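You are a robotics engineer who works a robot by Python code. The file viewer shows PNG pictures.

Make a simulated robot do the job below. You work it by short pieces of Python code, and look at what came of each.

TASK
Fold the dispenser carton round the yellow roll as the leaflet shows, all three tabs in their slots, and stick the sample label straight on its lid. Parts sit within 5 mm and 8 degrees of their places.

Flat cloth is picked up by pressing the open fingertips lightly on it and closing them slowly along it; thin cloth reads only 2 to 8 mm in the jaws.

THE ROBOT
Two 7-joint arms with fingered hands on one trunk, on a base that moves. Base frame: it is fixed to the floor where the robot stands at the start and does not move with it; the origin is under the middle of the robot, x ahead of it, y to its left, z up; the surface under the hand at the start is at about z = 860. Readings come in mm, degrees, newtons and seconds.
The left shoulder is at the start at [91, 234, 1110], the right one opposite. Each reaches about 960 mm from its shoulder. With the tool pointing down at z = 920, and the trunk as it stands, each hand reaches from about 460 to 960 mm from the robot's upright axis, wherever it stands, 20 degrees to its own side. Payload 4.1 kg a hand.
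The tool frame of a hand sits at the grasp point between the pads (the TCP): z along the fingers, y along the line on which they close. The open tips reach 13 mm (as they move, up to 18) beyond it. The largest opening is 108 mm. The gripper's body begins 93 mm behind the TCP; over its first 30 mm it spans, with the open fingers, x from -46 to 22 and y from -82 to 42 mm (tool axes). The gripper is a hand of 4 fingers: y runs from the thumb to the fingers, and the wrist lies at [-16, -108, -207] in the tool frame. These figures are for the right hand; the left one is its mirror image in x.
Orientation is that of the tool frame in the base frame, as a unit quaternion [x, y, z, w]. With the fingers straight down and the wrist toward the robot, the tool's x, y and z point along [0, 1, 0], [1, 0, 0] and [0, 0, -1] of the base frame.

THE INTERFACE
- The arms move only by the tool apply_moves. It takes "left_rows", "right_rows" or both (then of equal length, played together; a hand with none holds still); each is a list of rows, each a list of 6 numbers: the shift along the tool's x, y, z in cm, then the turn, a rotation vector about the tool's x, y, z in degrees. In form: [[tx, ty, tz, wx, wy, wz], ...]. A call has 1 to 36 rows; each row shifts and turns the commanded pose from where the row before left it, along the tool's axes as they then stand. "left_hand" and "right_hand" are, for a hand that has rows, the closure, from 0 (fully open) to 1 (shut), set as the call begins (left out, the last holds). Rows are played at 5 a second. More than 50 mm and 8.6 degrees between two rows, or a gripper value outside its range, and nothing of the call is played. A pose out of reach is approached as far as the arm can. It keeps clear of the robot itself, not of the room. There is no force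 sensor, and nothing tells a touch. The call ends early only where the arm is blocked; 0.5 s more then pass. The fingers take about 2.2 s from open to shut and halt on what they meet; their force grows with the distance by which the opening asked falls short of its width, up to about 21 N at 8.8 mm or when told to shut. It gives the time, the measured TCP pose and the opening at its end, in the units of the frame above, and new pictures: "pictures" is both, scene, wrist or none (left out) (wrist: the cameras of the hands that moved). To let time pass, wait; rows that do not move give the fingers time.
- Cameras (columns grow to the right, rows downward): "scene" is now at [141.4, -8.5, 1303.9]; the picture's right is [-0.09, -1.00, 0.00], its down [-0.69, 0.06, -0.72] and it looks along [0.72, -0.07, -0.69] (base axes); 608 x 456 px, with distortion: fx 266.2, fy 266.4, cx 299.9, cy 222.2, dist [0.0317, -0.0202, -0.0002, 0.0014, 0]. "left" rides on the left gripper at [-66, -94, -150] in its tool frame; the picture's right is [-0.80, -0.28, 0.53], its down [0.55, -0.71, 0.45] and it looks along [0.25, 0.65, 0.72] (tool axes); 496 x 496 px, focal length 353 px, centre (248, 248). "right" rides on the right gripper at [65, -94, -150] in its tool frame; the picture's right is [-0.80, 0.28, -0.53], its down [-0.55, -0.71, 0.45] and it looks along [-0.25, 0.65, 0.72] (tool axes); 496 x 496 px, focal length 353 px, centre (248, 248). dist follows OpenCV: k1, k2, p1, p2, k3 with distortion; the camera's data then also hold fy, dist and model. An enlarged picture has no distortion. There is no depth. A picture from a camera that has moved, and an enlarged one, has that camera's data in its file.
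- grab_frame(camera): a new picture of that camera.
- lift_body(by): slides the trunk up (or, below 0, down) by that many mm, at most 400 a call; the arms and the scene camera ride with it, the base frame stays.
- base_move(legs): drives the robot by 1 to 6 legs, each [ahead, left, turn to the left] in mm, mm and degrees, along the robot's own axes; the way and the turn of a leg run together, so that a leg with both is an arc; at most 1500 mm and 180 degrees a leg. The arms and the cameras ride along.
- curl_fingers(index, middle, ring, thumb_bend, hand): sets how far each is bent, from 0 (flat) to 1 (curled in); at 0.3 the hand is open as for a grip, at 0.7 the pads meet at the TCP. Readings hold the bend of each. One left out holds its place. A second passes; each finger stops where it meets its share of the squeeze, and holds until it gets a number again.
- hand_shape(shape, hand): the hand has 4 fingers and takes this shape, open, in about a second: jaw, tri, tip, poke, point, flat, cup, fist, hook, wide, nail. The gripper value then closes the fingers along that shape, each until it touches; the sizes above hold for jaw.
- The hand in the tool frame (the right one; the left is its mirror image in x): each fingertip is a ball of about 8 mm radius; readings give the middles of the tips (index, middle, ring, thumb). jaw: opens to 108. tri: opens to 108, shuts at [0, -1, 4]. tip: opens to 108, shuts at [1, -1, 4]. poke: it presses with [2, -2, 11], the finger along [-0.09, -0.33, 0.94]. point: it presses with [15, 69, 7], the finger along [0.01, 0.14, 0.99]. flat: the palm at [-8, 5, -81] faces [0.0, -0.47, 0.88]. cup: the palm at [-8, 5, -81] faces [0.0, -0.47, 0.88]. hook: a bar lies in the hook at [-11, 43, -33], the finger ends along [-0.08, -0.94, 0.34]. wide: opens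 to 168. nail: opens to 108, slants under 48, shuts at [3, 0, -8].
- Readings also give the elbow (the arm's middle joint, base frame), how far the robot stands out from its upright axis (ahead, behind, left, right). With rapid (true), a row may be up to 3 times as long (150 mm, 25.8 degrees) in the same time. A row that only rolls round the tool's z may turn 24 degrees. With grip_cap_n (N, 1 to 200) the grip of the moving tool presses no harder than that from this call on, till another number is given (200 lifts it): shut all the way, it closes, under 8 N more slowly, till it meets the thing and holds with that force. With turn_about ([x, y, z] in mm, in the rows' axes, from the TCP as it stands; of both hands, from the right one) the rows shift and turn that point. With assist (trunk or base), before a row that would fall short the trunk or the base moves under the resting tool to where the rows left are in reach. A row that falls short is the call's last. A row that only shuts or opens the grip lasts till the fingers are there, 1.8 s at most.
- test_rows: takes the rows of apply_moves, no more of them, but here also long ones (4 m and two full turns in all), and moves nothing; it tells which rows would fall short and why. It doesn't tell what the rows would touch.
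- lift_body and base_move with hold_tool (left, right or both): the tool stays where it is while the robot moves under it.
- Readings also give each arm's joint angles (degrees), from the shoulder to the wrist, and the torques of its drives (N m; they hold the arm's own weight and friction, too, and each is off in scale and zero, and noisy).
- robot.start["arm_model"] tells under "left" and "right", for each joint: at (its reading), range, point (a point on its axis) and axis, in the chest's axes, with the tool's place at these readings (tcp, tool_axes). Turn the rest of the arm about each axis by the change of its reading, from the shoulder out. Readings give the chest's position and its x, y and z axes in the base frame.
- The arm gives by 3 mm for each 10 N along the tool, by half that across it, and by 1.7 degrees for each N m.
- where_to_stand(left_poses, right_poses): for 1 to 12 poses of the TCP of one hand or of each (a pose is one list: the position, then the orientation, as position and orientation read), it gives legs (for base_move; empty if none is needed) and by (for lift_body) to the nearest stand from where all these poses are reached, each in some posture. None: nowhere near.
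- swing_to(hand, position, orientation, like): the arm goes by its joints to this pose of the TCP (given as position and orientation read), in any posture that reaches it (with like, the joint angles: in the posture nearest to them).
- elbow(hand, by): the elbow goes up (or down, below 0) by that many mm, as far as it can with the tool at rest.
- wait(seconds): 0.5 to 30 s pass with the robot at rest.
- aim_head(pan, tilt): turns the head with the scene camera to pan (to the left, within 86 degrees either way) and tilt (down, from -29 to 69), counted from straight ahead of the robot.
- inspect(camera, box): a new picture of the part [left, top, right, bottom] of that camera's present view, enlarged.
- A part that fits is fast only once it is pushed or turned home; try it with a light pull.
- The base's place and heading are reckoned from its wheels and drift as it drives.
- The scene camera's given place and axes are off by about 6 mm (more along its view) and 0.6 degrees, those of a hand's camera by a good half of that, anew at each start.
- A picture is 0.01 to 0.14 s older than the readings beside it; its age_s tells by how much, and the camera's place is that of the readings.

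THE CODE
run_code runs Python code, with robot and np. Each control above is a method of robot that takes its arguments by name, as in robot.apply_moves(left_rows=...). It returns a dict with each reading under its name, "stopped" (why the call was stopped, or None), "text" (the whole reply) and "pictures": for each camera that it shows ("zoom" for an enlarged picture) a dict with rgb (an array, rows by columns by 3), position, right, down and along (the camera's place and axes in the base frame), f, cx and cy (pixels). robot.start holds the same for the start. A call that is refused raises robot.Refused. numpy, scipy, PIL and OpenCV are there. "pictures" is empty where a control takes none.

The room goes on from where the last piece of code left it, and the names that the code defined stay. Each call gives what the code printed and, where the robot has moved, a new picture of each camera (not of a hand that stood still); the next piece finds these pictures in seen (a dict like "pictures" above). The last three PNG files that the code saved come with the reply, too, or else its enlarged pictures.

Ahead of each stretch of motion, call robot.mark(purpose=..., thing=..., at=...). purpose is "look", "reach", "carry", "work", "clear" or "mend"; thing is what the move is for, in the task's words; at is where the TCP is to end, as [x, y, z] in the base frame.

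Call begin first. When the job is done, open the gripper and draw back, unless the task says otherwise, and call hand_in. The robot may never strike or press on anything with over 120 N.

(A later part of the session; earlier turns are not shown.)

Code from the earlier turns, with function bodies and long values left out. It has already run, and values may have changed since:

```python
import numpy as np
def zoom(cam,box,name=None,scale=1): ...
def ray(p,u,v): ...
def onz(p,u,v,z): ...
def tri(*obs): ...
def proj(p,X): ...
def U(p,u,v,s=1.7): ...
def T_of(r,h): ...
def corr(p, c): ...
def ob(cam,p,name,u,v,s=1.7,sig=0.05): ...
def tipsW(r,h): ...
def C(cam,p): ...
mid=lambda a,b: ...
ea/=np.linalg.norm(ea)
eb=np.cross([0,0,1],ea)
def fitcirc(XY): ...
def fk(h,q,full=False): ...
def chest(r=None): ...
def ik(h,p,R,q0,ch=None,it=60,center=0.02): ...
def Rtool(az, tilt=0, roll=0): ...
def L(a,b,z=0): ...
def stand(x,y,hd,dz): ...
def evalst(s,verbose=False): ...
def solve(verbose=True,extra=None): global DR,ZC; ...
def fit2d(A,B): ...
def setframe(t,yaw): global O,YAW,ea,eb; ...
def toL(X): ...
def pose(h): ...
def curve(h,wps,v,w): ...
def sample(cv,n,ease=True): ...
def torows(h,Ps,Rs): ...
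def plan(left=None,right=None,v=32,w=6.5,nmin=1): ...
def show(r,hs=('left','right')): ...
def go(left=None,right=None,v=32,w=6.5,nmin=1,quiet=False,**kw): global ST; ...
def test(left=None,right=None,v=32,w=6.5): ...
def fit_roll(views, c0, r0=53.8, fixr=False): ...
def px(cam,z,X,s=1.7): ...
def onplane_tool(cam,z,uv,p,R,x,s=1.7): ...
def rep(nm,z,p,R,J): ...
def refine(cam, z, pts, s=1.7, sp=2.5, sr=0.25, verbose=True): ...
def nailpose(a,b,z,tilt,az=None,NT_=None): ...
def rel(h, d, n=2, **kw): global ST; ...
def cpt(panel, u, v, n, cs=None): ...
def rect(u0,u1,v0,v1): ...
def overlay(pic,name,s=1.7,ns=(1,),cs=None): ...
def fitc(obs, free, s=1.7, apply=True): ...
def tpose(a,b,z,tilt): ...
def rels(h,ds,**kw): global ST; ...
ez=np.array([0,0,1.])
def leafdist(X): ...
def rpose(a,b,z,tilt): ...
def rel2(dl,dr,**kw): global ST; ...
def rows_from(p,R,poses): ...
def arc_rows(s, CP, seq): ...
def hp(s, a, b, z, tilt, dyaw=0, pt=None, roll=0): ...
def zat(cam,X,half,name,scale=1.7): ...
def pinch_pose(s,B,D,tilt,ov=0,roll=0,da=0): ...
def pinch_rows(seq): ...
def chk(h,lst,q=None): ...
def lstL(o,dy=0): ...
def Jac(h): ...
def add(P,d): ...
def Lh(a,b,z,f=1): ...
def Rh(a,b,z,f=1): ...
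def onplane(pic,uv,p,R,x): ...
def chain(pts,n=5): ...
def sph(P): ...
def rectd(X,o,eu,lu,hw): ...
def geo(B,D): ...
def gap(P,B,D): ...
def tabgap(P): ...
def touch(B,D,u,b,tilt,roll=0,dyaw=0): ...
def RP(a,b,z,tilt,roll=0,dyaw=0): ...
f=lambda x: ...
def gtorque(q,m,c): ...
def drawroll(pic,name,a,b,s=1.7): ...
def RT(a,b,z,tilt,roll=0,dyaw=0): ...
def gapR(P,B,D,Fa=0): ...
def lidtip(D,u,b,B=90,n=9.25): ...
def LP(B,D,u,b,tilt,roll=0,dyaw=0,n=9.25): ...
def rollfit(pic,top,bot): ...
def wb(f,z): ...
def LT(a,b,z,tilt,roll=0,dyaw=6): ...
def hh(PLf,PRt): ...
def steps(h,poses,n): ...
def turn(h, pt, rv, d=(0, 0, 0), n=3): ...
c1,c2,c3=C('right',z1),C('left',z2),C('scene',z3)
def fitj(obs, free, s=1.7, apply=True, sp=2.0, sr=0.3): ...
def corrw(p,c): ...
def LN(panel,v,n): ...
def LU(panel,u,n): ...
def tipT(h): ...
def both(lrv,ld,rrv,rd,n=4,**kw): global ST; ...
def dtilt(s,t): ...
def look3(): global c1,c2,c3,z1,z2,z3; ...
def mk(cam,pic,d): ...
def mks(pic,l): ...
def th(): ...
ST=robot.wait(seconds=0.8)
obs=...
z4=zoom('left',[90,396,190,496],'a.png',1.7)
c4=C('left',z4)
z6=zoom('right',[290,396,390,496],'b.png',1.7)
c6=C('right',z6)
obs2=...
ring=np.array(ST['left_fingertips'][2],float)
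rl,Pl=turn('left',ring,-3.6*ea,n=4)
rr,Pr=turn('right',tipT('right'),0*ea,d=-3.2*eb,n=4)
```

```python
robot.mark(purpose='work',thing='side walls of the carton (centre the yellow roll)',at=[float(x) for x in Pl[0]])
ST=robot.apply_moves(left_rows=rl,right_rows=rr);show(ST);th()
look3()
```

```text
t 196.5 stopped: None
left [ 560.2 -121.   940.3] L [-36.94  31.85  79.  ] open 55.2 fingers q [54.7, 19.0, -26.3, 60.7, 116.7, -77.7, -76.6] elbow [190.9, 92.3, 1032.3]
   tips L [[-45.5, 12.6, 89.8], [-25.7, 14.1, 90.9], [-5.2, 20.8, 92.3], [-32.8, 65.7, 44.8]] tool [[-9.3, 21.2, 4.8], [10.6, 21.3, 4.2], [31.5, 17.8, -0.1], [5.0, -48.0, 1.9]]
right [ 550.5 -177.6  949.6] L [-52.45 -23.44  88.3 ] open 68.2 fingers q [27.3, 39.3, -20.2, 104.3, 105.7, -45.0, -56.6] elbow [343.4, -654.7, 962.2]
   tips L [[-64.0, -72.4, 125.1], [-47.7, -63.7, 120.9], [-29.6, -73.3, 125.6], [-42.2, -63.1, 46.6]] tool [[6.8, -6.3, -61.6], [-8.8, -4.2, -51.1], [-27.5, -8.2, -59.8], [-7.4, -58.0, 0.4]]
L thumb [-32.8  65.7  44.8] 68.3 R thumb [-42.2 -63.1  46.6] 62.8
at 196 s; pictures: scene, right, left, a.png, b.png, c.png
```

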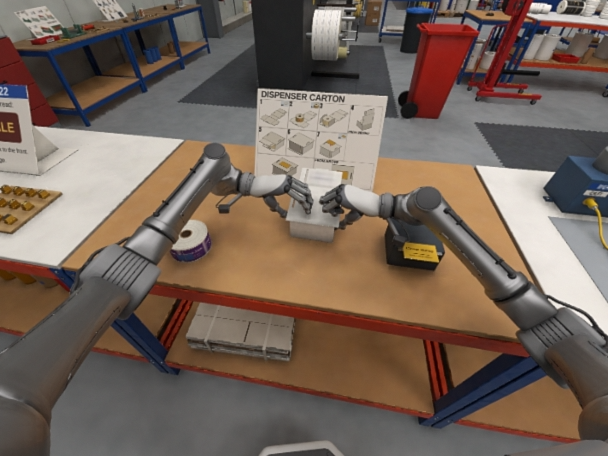

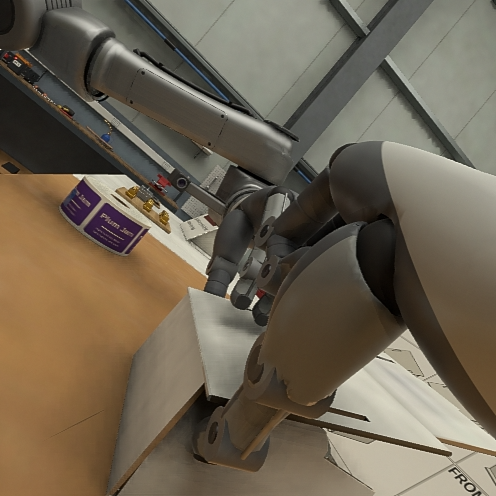

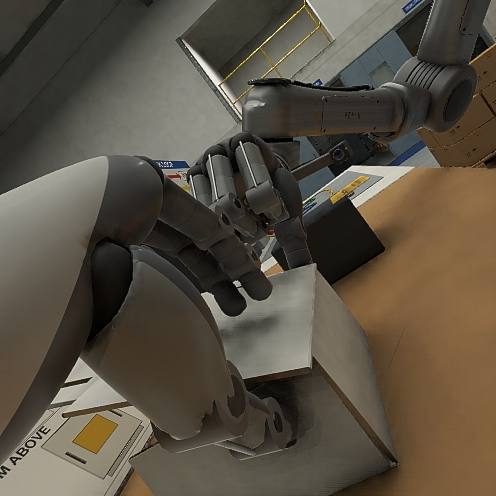

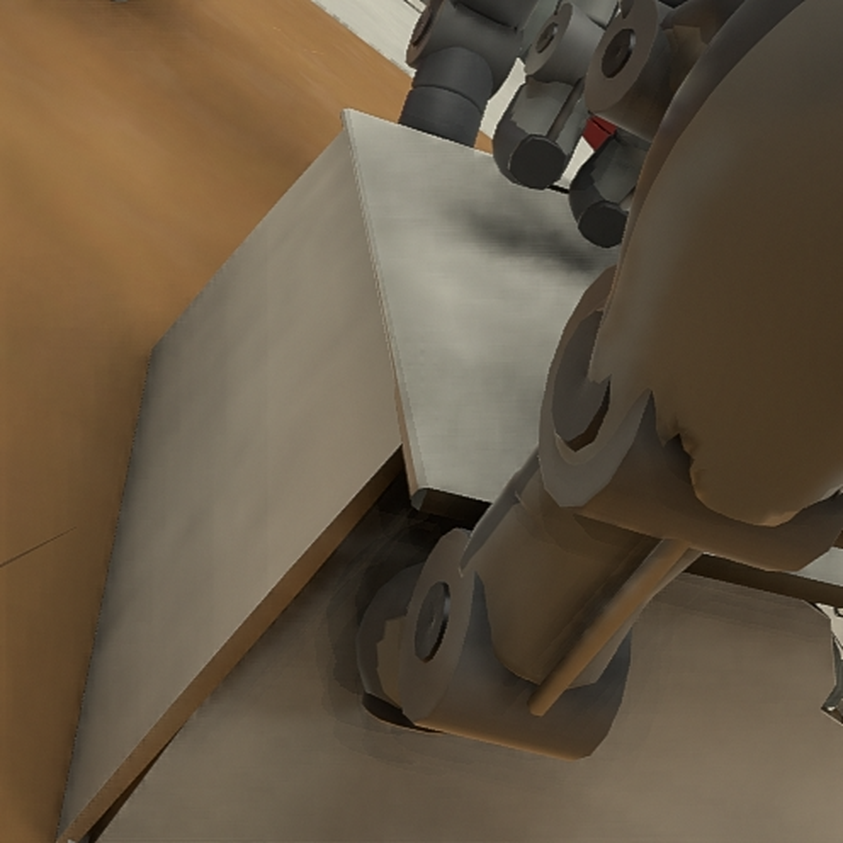

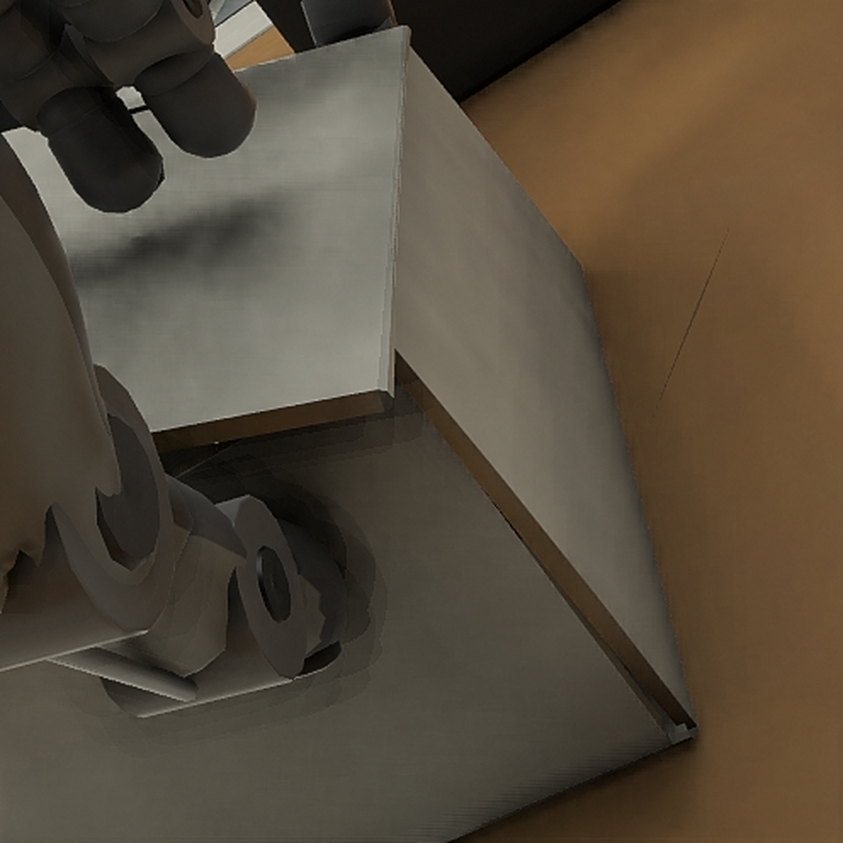

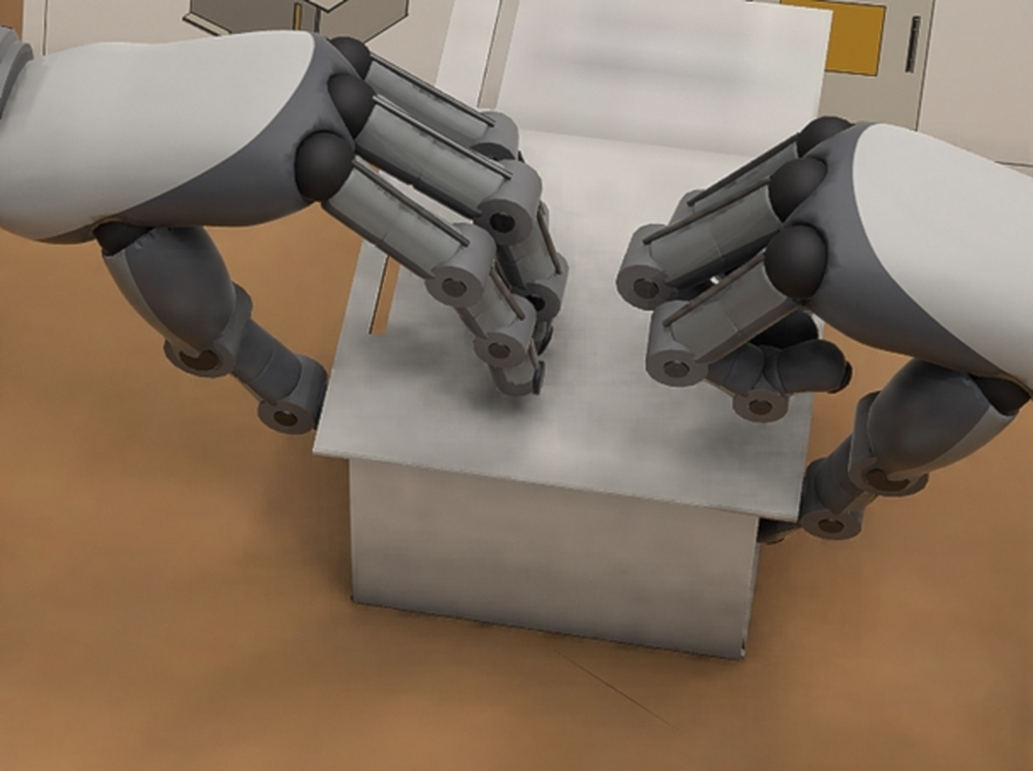

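```python
z4=zoom('left',[90,396,190,496],'a.png',1.7);c4=C('left',z4)
z6=zoom('right',[290,396,390,496],'b.png',1.7);c6=C('right',z6)
print(ST['left_bend'],ST['right_bend'])
```

```text
[0.6, 0.6, 0.63, 0.44] [1.0, 0.93, 0.95, 0.13]
at 196 s; pictures: a.png, b.png
```

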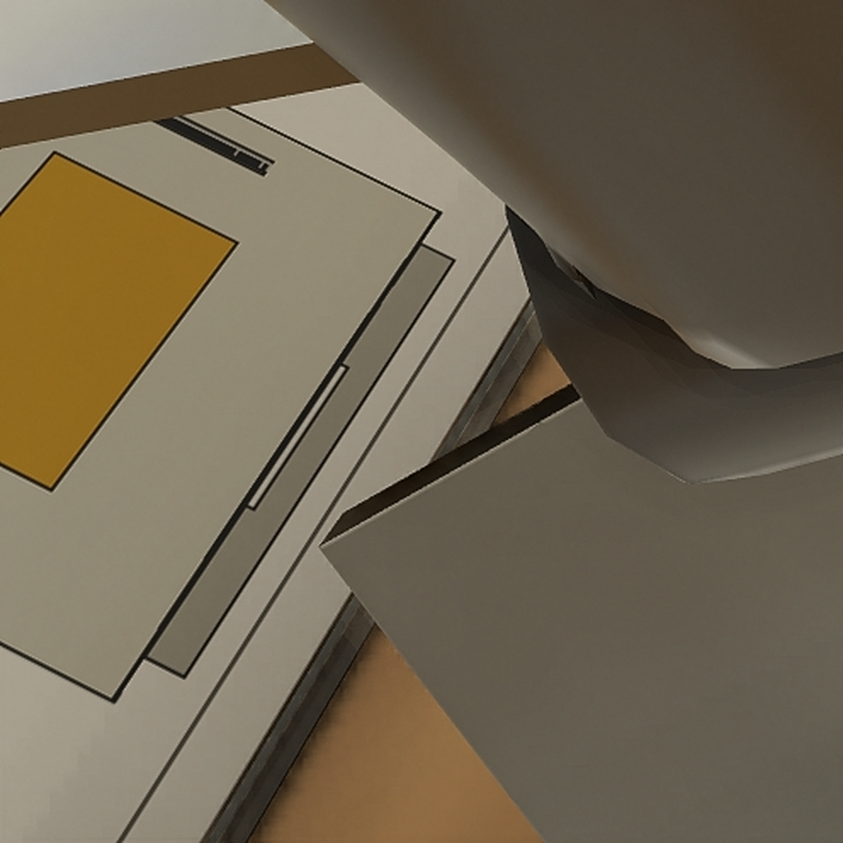

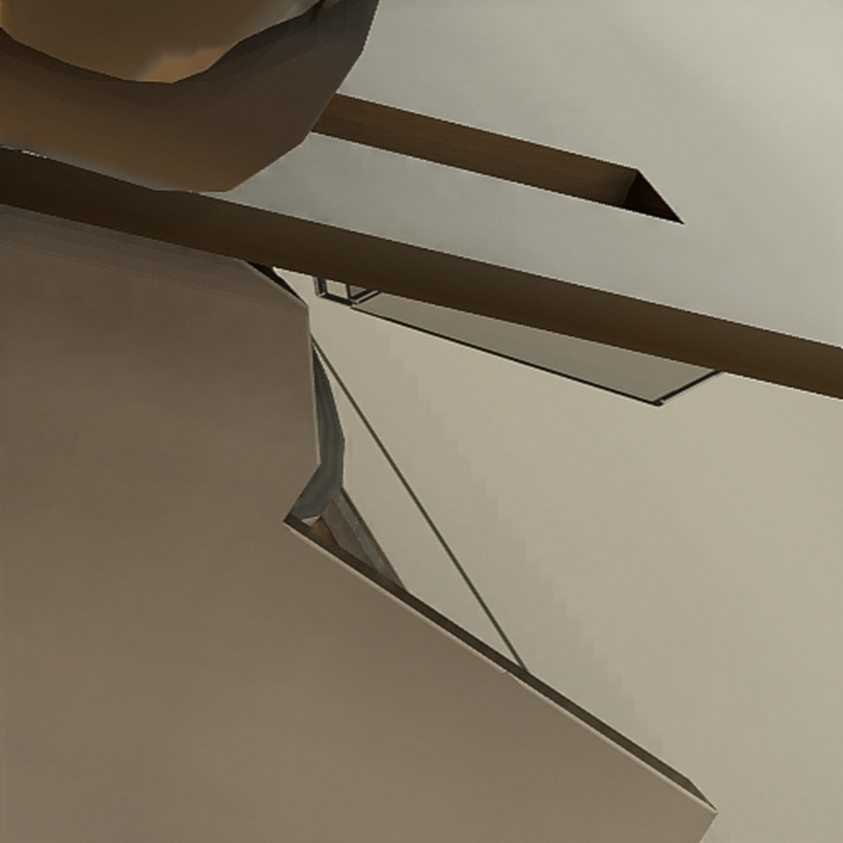

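```python
obs=mk('right',c1,dict(lidc=(424,487),lide=(490,501),lidf=(494,153),bo=[(401,444),(58,839)],bi=[(400,472),(85,837)],bf=[(151,352),(343,128)],wr=[(160,759),(104,838)],t6=(822,708)))\
 +mk('left',c2,dict(lidc=(380,389),lide=(152,432),lidf=(330,44),bo=[(396,348),(694,724)],bi=[(397,379),(590,626)],bf=[(583,268),(450,90)],wr=[(520,538),(672,742)],wb=[(600,777),(448,842)]))\
 +mks(c3,[(352,601),(743,658),(312,453),(797,521)])+[('scene',c3,('F',59,-60.7,-1),(833,12)),('scene',c3,('D',41.8,63.3,-1),(369,333))]\
 +mk('left',c4,dict(wfc=(321,545),wf=(544,843),wt=(581,397)))+mk('right',c6,dict(t4=(309,308),t5=(320,463),t6=(285,521),wfc=(717,812)))
cc=fitj(obs,['x','y','yaw','L','R','B','D','F']);th()
```

```text
{'x': (600.27, 1.3), 'y': (-150.63, 1.26), 'yaw': (6.21, 0.16), 'L': (94.3, 0.42), 'R': (98.75, 0.52), 'B': (90.44, 0.17), 'D': (69.38, 0.52), 'F': (3.97, 1.54)}
res [0.1 0.1 0.  0.4 0.  0.1 0.1 0.  0.  0.2 0.  0.2 0.3 0.1 0.  0.2 0.2 0.1 0.4 0.3 0.5 0.3 0.5 0.  0.  0.4 1.1 0.7 0.4 0.  0.1 0.  0.1 0.1 0.2 0.2 0.1 0.1]
{'left': array([-1.76,  0.09, -0.99,  0.12, -0.2 ,  0.03]), 'right': array([ 0.9 , -0.41,  0.93, -0.1 , -0.2 ,  0.01]), 'scene': array([ 0.19,  0.08,  0.06,  0.09,  0.04, -0.05])}
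L thumb [-32.3  67.6  44.8] 67.0 R thumb [-42.3 -61.2  46.6] 63.4
at 196 s; pictures: none, as the robot has not moved
```

```python
robot.mark(purpose='work',thing='side walls and lid of the carton',at=[float(x) for x in pose('left')[0]+2*eb-3*ez])
both(3.6*ea+6*eb,2.8*eb+1.0*ez,0*ea,-6.0*eb,n=4);th()
def look5():
    global z4,c4,z6,c6
    z4=zoom('left',[90,396,190,496],'d.png',1.7);c4=C('left',z4)
    z6=zoom('right',[290,396,390,496],'e.png',1.7);c6=C('right',z6)
look3()
```

```text
t 197.8 stopped: None
left [ 563.9 -122.2  937.3] L [-33.08  32.2   76.  ] open 54.5 fingers q [57.6, 18.2, -28.0, 56.7, 115.8, -79.3, -71.6] elbow [204.9, 89.3, 1047.7]
   tips L [[-40.6, 12.5, 86.6], [-20.8, 13.8, 85.7], [-0.2, 21.9, 84.0], [-32.4, 67.1, 43.0]] tool [[-9.3, 21.2, 4.8], [10.6, 21.3, 4.2], [31.6, 15.8, -0.1], [4.9, -47.7, 2.6]]
right [ 549.9 -184.4  947.4] L [-53.73 -28.12  86.1 ] open 66.7 fingers q [26.8, 39.6, -19.6, 104.5, 106.3, -45.4, -57.0] elbow [343.9, -656.5, 962.2]
   tips L [[-65.3, -77.1, 122.8], [-49.0, -68.5, 118.6], [-30.9, -78.1, 123.3], [-43.8, -67.2, 45.5]] tool [[6.8, -6.3, -61.6], [-8.8, -4.2, -51.1], [-27.5, -8.2, -59.8], [-7.3, -56.7, 0.0]]
[23.58, 1.83, 6.34, 7.45, 0.34, 0.43, 0.13] [17.58, 9.05, 9.43, 7.78, 0.41, 0.89, -0.08]
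L thumb [-32.4  67.1  43. ] 67.1 R thumb [-43.8 -67.2  45.5] 63.5
at 198 s; pictures: scene, right, left, a.png, b.png, c.png
```

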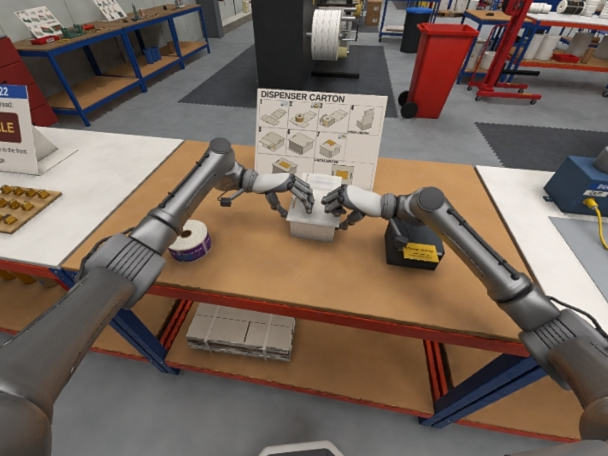

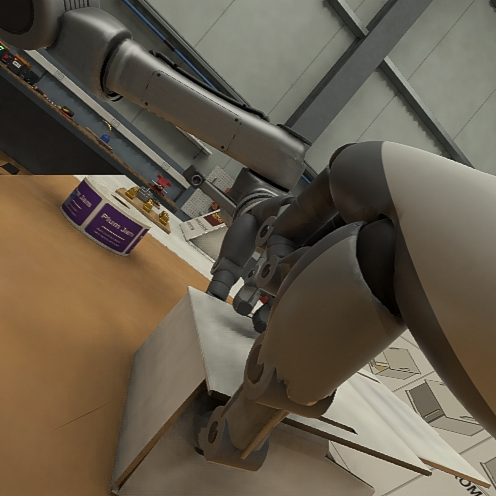

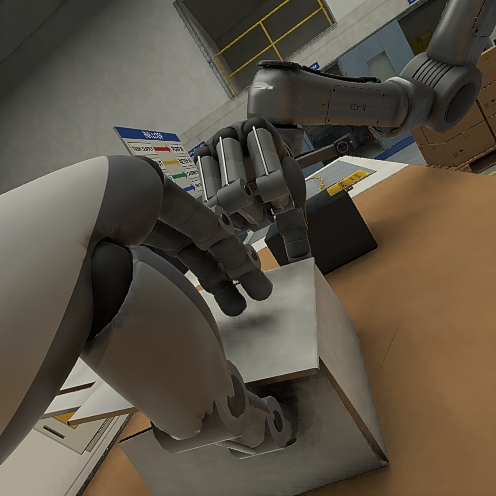

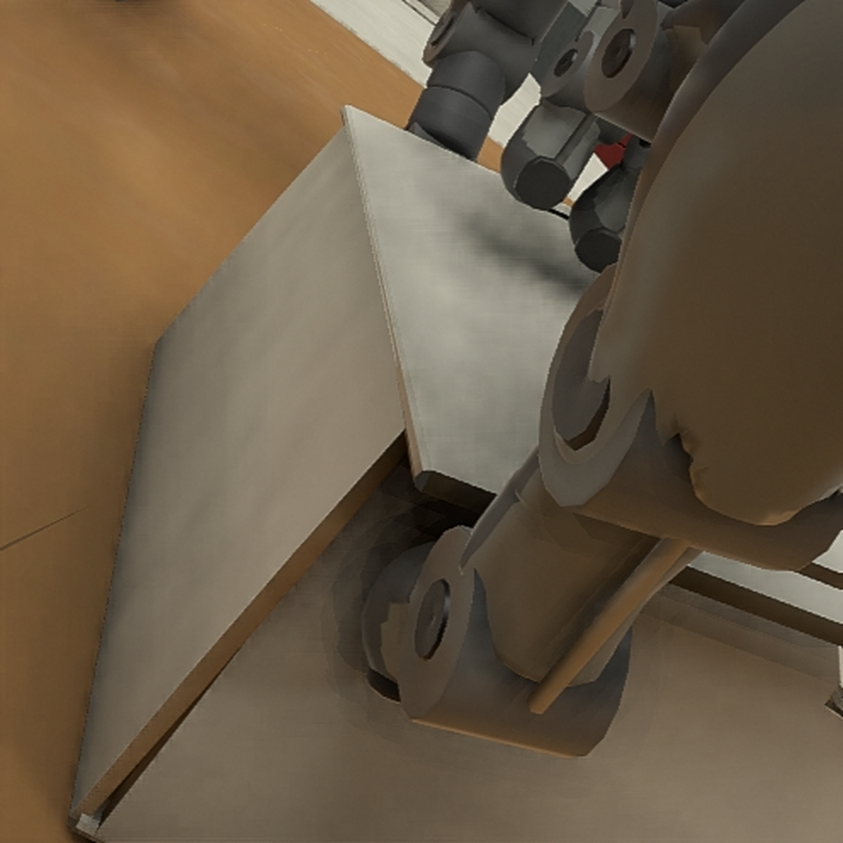

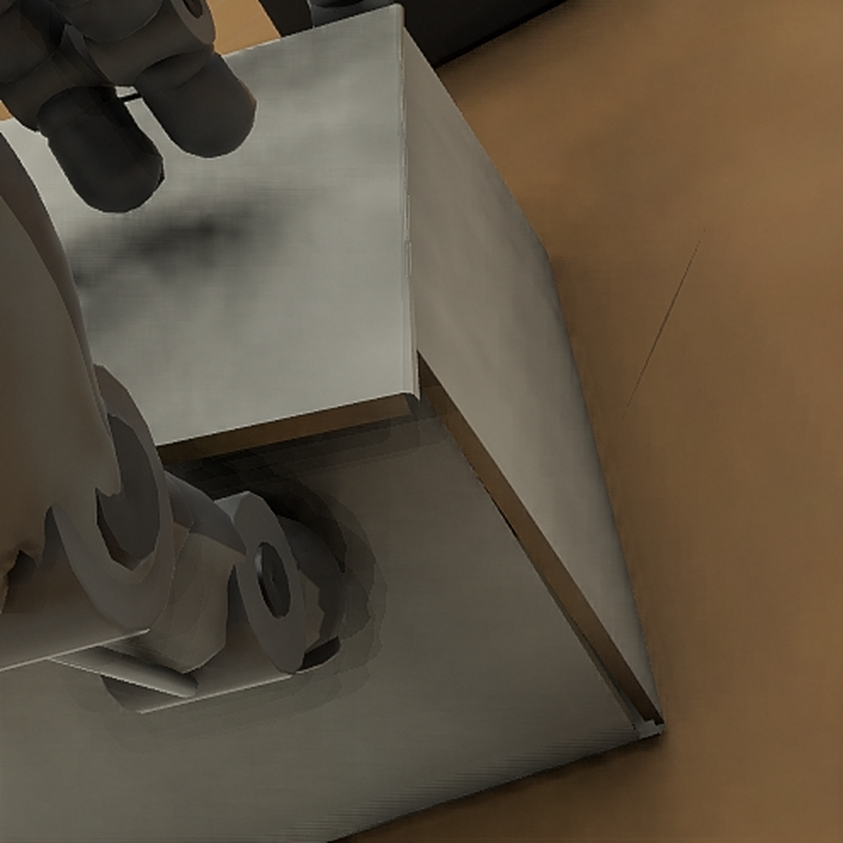

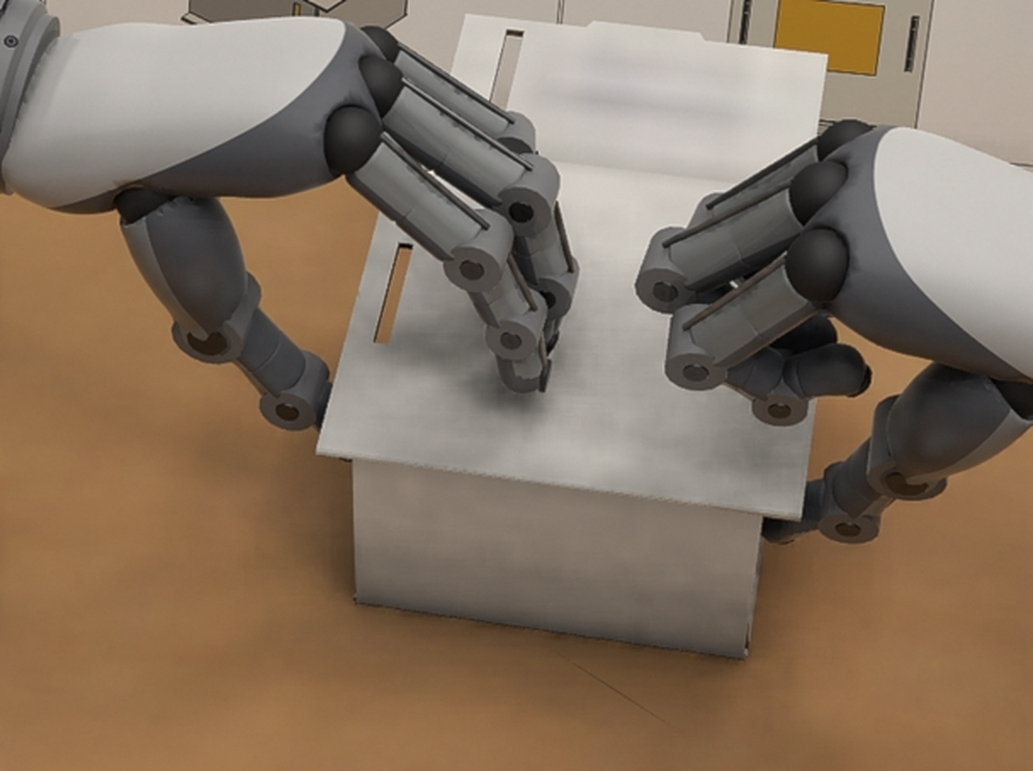

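```python
z4=zoom('left',[90,396,190,496],'a.png',1.7);c4=C('left',z4)
z6=zoom('right',[290,396,390,496],'b.png',1.7);c6=C('right',z6)
z7=zat('scene',cpt('D',60,61,0),14,'c.png');c7=C('scene',z7)
print(ST['left_bend'],ST['right_bend'])
```

```text
[0.6, 0.6, 0.64, 0.45] [1.0, 0.93, 0.95, 0.13]
at 198 s; pictures: a.png, b.png, c.png
```

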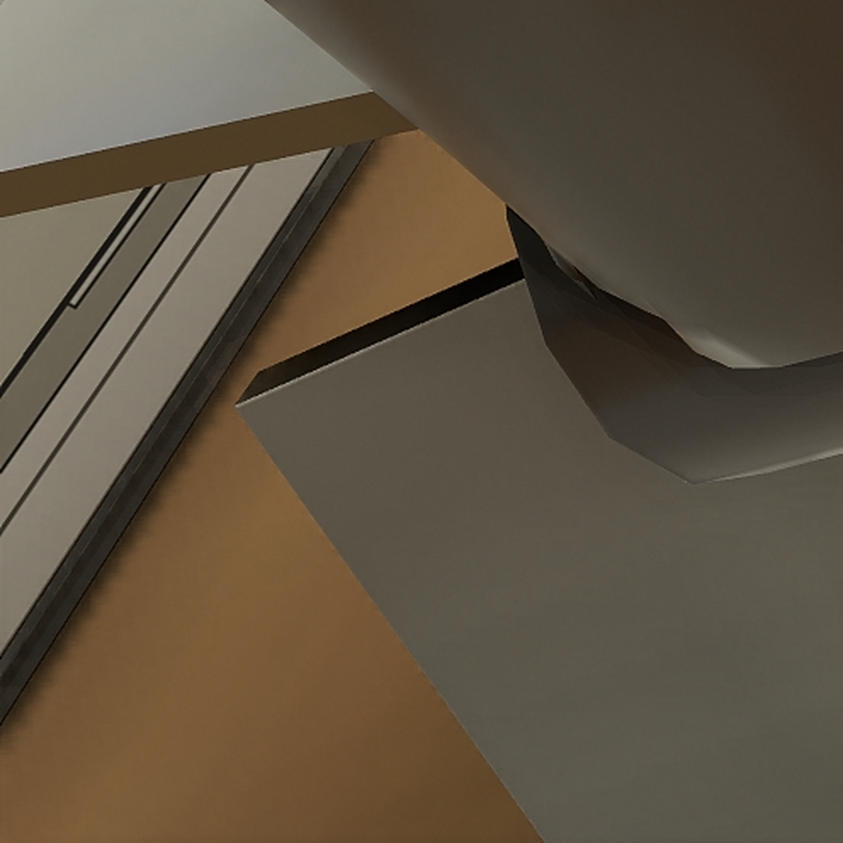

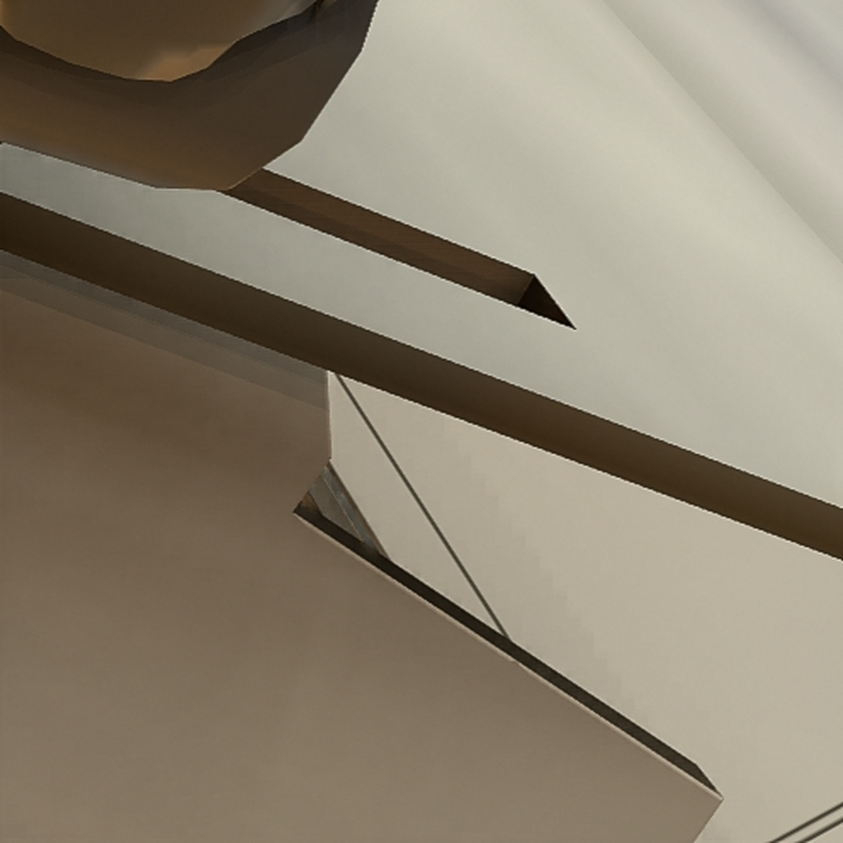

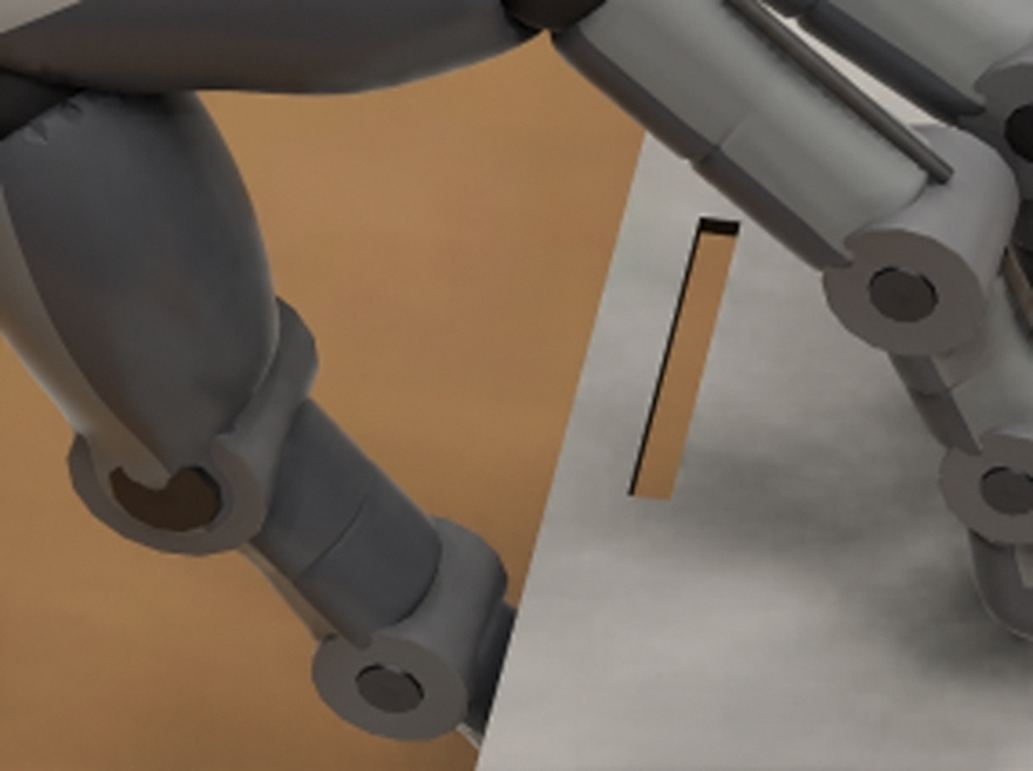

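```python
obs=mk('right',c1,dict(lidc=(425,470),lide=(495,495),lidf=(500,172),bo=[(404,428),(76,808)],bi=[(404,455),(92,815)],bf=[(156,345),(344,124)],wr=[(200,705),(102,822)]))\
 +mk('left',c2,dict(lidc=(406,393),lide=(157,444),lidf=(330,25),bo=[(418,350),(662,719)],bi=[(419,380),(580,630)],bf=[(552,262),(440,72)],wr=[(520,542),(637,738)],wb=[(560,765),(328,842)]))\
 +mks(c3,[(355,602),(746,658),(316,453),(801,519)])+[('scene',c3,('F',59,-60.7,-1),(828,55)),('scene',c7,('D',41.8,63.3,-1),(628,494)),('scene',c7,('D',81.6,63.3,-1),(700,217))]\
 +mk('left',c4,dict(wfc=(235,405),wf=(545,843),wt=(525,279)))+mk('right',c6,dict(t5=(330,461),t6=(294,513),wfc=(723,798)))+[('right',c6,('D',81.6,-63.3,-1),(577,329)),('right',c6,('D',81.6,-58.7,-1),(535,274))]
cc=fitj(obs,['x','y','yaw','L','R','B','D','F']);th()
```

```text
{'x': (600.83, 1.21), 'y': (-151.5, 1.24), 'yaw': (6.48, 0.15), 'L': (93.27, 0.39), 'R': (94.74, 0.25), 'B': (90.44, 0.15), 'D': (77.14, 0.17), 'F': (1.23, 0.87)}
res [0.3 0.1 0.1 0.4 0.1 0.2 0.1 0.1 0.1 0.1 0.5 0.1 0.2 0.1 0.4 0.1 0.1 0.2 0.5 0.7 0.5 0.1 0.  0.2 0.4 0.8 0.6 0.3 0.  0.1 0.1 0.  0.1 0.2 0.3 0.1 0.2 0.1 0.1]
{'left': array([-0.72,  0.08, -0.79, -0.04, -0.14,  0.19]), 'right': array([ 0.31, -0.67,  1.09, -0.5 , -0.18, -0.01]), 'scene': array([ 0.1 ,  0.15,  0.07,  0.09,  0.03, -0.04])}
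L thumb [-32.5  68.2  43. ] 67.9 R thumb [-44.5 -66.   45.5] 66.6
at 198 s; pictures: none, as the robot has not moved
```

```python
rel2([0.75*eb+0.35*ez]*3,[-1.1*eb]*3);th()
look3()
```

```text
t 198.8 stopped: None
left [ 564.6 -121.   937.1] L [-32.55  34.39  75.8 ] open 54.2 fingers q [57.7, 18.2, -27.9, 56.4, 115.8, -79.5, -71.8] elbow [205.3, 89.9, 1046.0]
   tips L [[-40.2, 14.7, 86.4], [-20.4, 15.9, 85.5], [0.4, 21.8, 85.8], [-31.6, 69.3, 42.8]] tool [[-9.3, 21.2, 4.8], [10.6, 21.3, 4.2], [31.5, 18.7, -0.3], [4.9, -47.7, 2.6]]
right [ 549.6 -188.   948.3] L [-55.02 -30.49  87.  ] open 64.8 fingers q [26.5, 39.9, -19.3, 104.7, 106.6, -45.5, -57.1] elbow [340.1, -657.9, 962.6]
   tips L [[-66.9, -79.4, 123.7], [-50.6, -70.8, 119.5], [-32.6, -80.5, 124.3], [-46.7, -67.7, 47.8]] tool [[6.8, -6.3, -61.6], [-8.8, -4.2, -51.1], [-27.5, -8.2, -59.8], [-5.9, -54.4, 0.3]]
L thumb [-31.6  69.3  42.8] 67.9 R thumb [-46.7 -67.7  47.8] 66.4
at 199 s; pictures: scene, right, a.png, b.png, c.png
```

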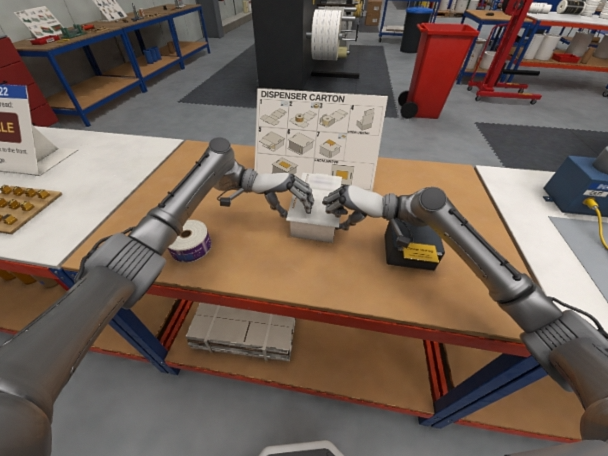

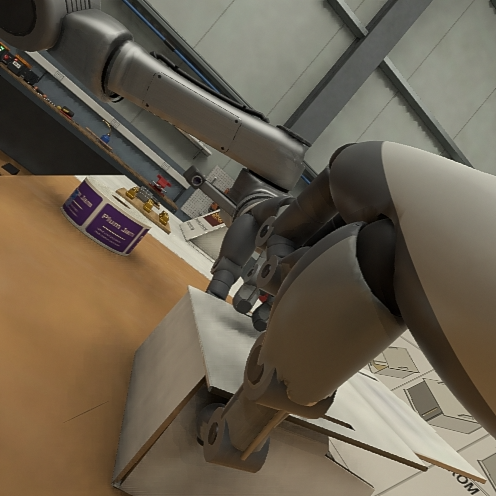

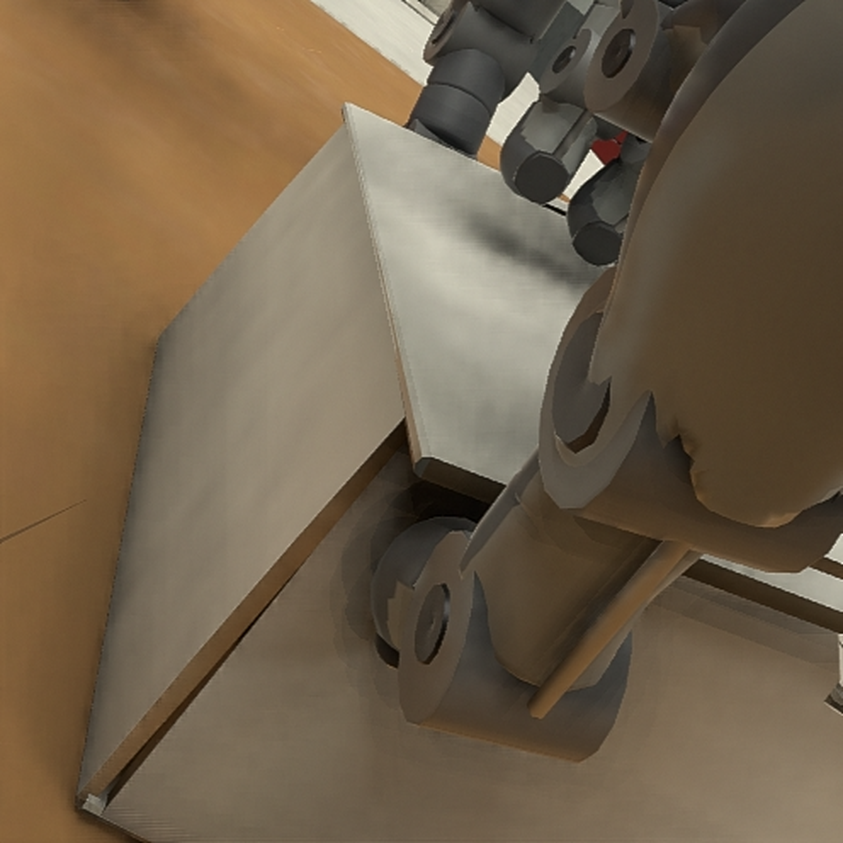

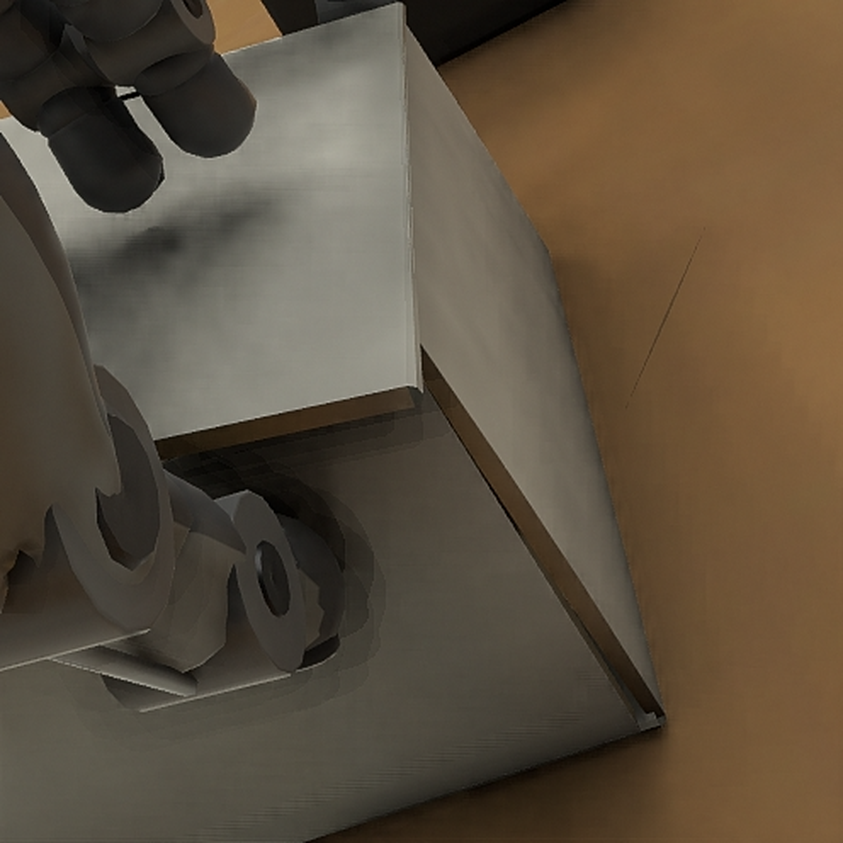

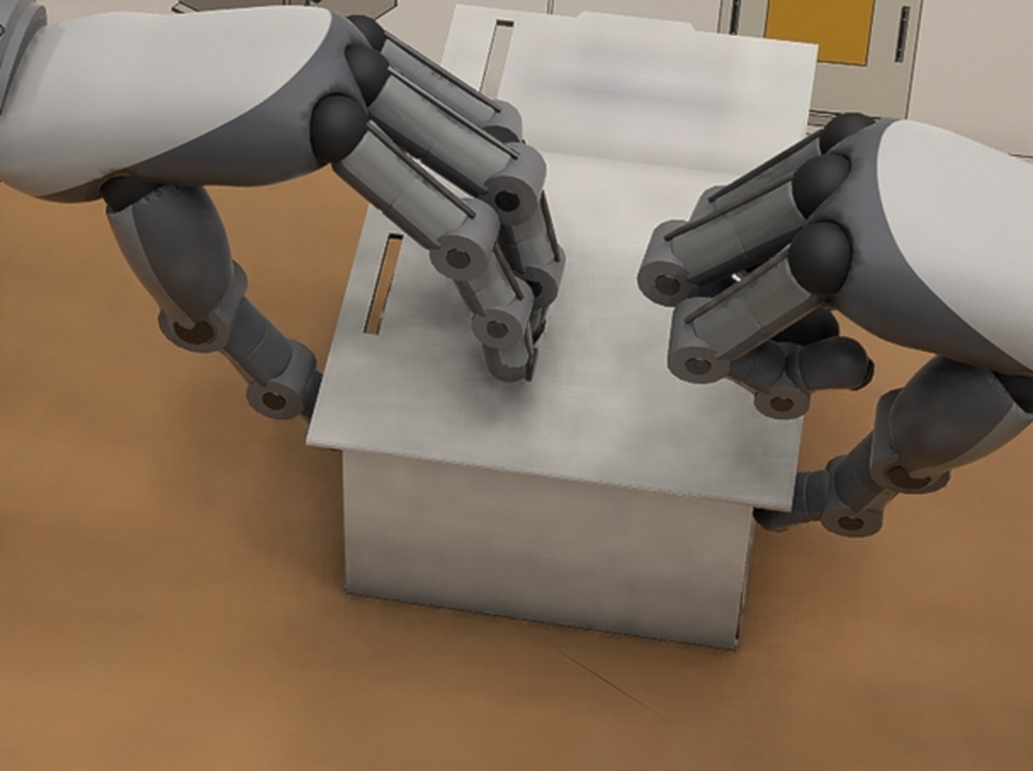

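```python
def look2(n7=True):
    global z4,c4,z6,c6,z7,c7
    z4=zoom('left',[90,396,190,496],'a.png',1.7);c4=C('left',z4)
    z6=zoom('right',[290,396,390,496],'b.png',1.7);c6=C('right',z6)
    z7=zat('scene',cpt('D',60,61,0),14,'c.png');c7=C('scene',z7)
    print(ST['left_bend'],ST['right_bend'])
look2()
```

```text
[0.6, 0.6, 0.63, 0.45] [1.0, 0.93, 0.95, 0.12]
at 199 s; pictures: a.png, b.png, c.png
```

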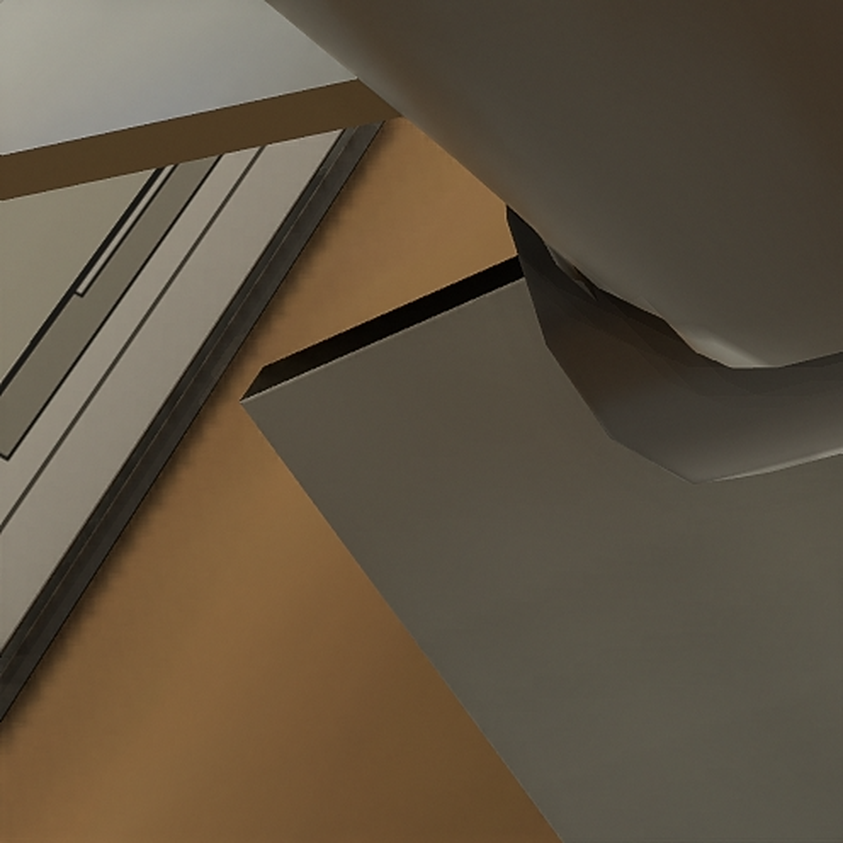

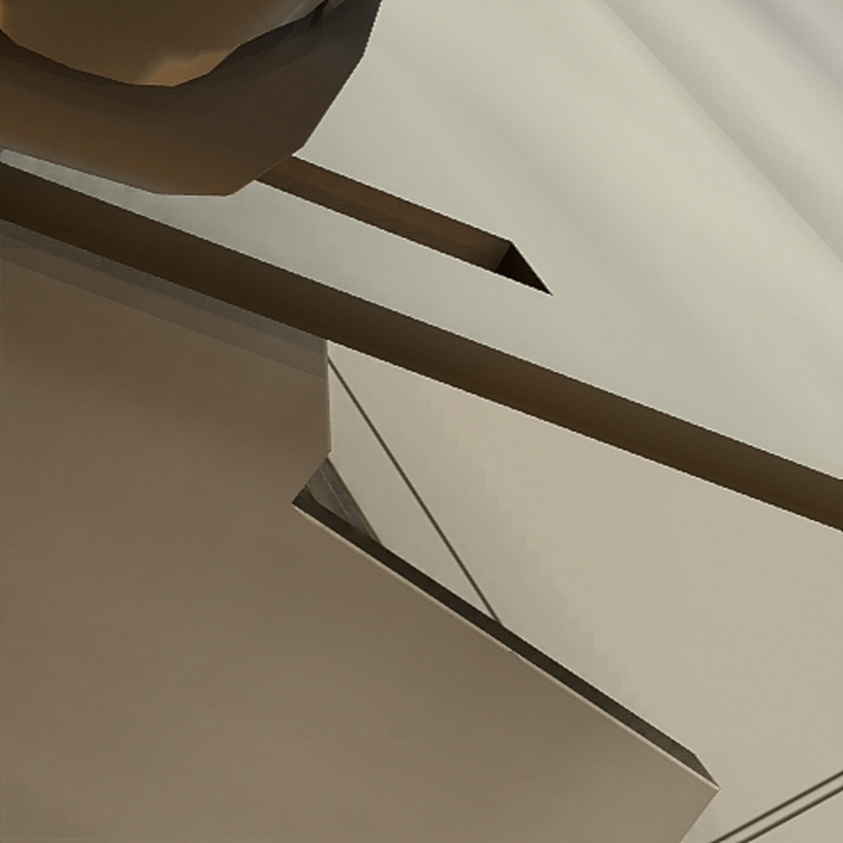

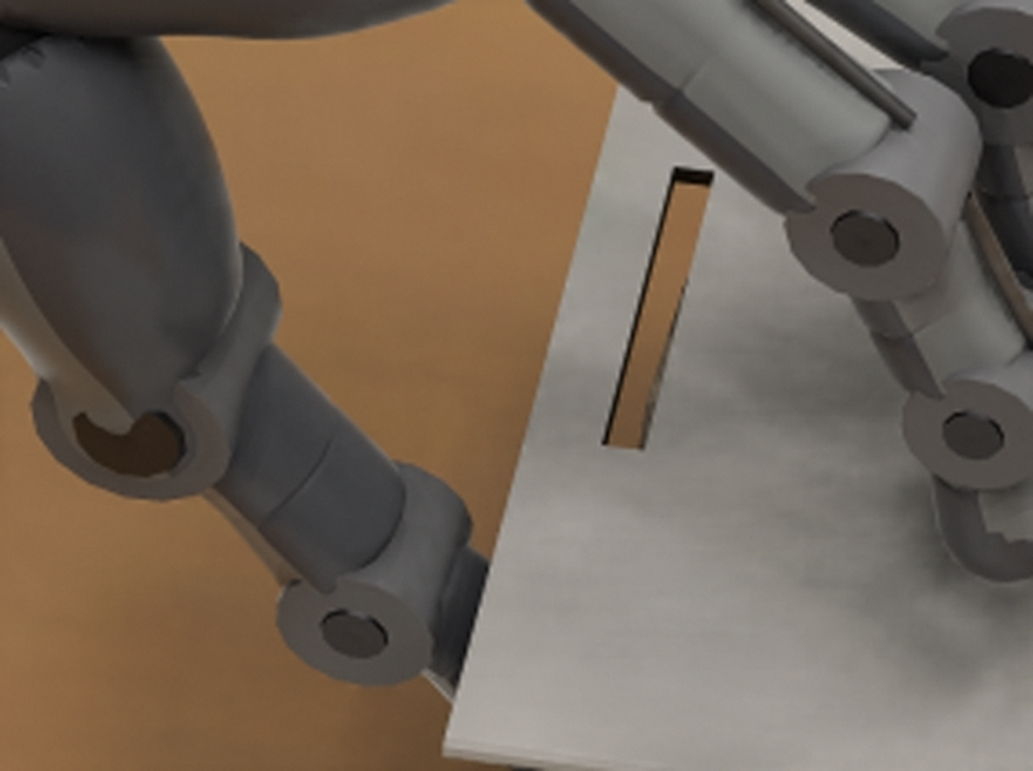

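```python
obs=mk('right',c1,dict(lidc=(426,457),lide=(505,484),lidf=(500,170),bo=[(405,417),(80,794)],bi=[(404,443),(97,799)],bf=[(158,340),(344,122)],wr=[(200,700),(107,810)],wb=[(150,841)]))\
 +mk('left',c2,dict(lidc=(409,385),lide=(155,439),lidf=(330,22),bo=[(422,344),(664,712)],bi=[(424,376),(580,615)],bf=[(552,258),(440,69)],wr=[(520,533),(642,731)],wb=[(560,756),(305,842)]))\
 +mks(c3,[(346,592),(737,649),(306,443),(793,508)])+[('scene',c3,('F',59,-60.7,-1),(818,45)),('scene',c7,('D',41.8,63.3,-1),(602,444)),('scene',c7,('D',81.6,63.3,-1),(673,167))]\
 +mk('left',c4,dict(wfc=(240,401),wf=(563,843),wt=(525,278)))+mk('right',c6,dict(t5=(329,453),t6=(292,503),wfc=(719,788)))+[('right',c6,('D',81.6,-63.3,-1),(552,295)),('right',c6,('D',81.6,-58.7,-1),(511,240))]
cc=fitj(obs,['x','y','yaw','L','R','B','D','F']);th()
overlay(corrw(c7,cc['scene']),'c.png',ns=(1,-1))
```

```text
{'x': (600.92, 1.28), 'y': (-151.98, 1.25), 'yaw': (6.57, 0.15), 'L': (92.49, 0.38), 'R': (92.63, 0.25), 'B': (90.44, 0.16), 'D': (77.11, 0.18), 'F': (1.58, 0.87)}
res [0.2 0.3 0.2 0.5 0.1 0.2 0.2 0.1 0.1 0.2 0.2 0.5 0.2 0.1 0.1 0.4 0.2 0.1 0.  0.5 0.6 0.4 0.2 0.  0.2 0.5 0.6 0.5 0.2 0.  0.1 0.3 0.  0.1 0.2 0.3 0.1 0.2 0.1
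 0.2]
{'left': array([-1.9 ,  0.31, -0.43,  0.07, -0.32,  0.13]), 'right': array([ 0.98, -0.74,  0.6 , -0.28, -0.08, -0.02]), 'scene': array([ 0.19,  0.11, -0.17,  0.09,  0.04, -0.07])}
L thumb [-31.5  69.8  42.8] 68.5 R thumb [-46.8 -67.2  47.8] 68.1
at 199 s; pictures: c.png
```

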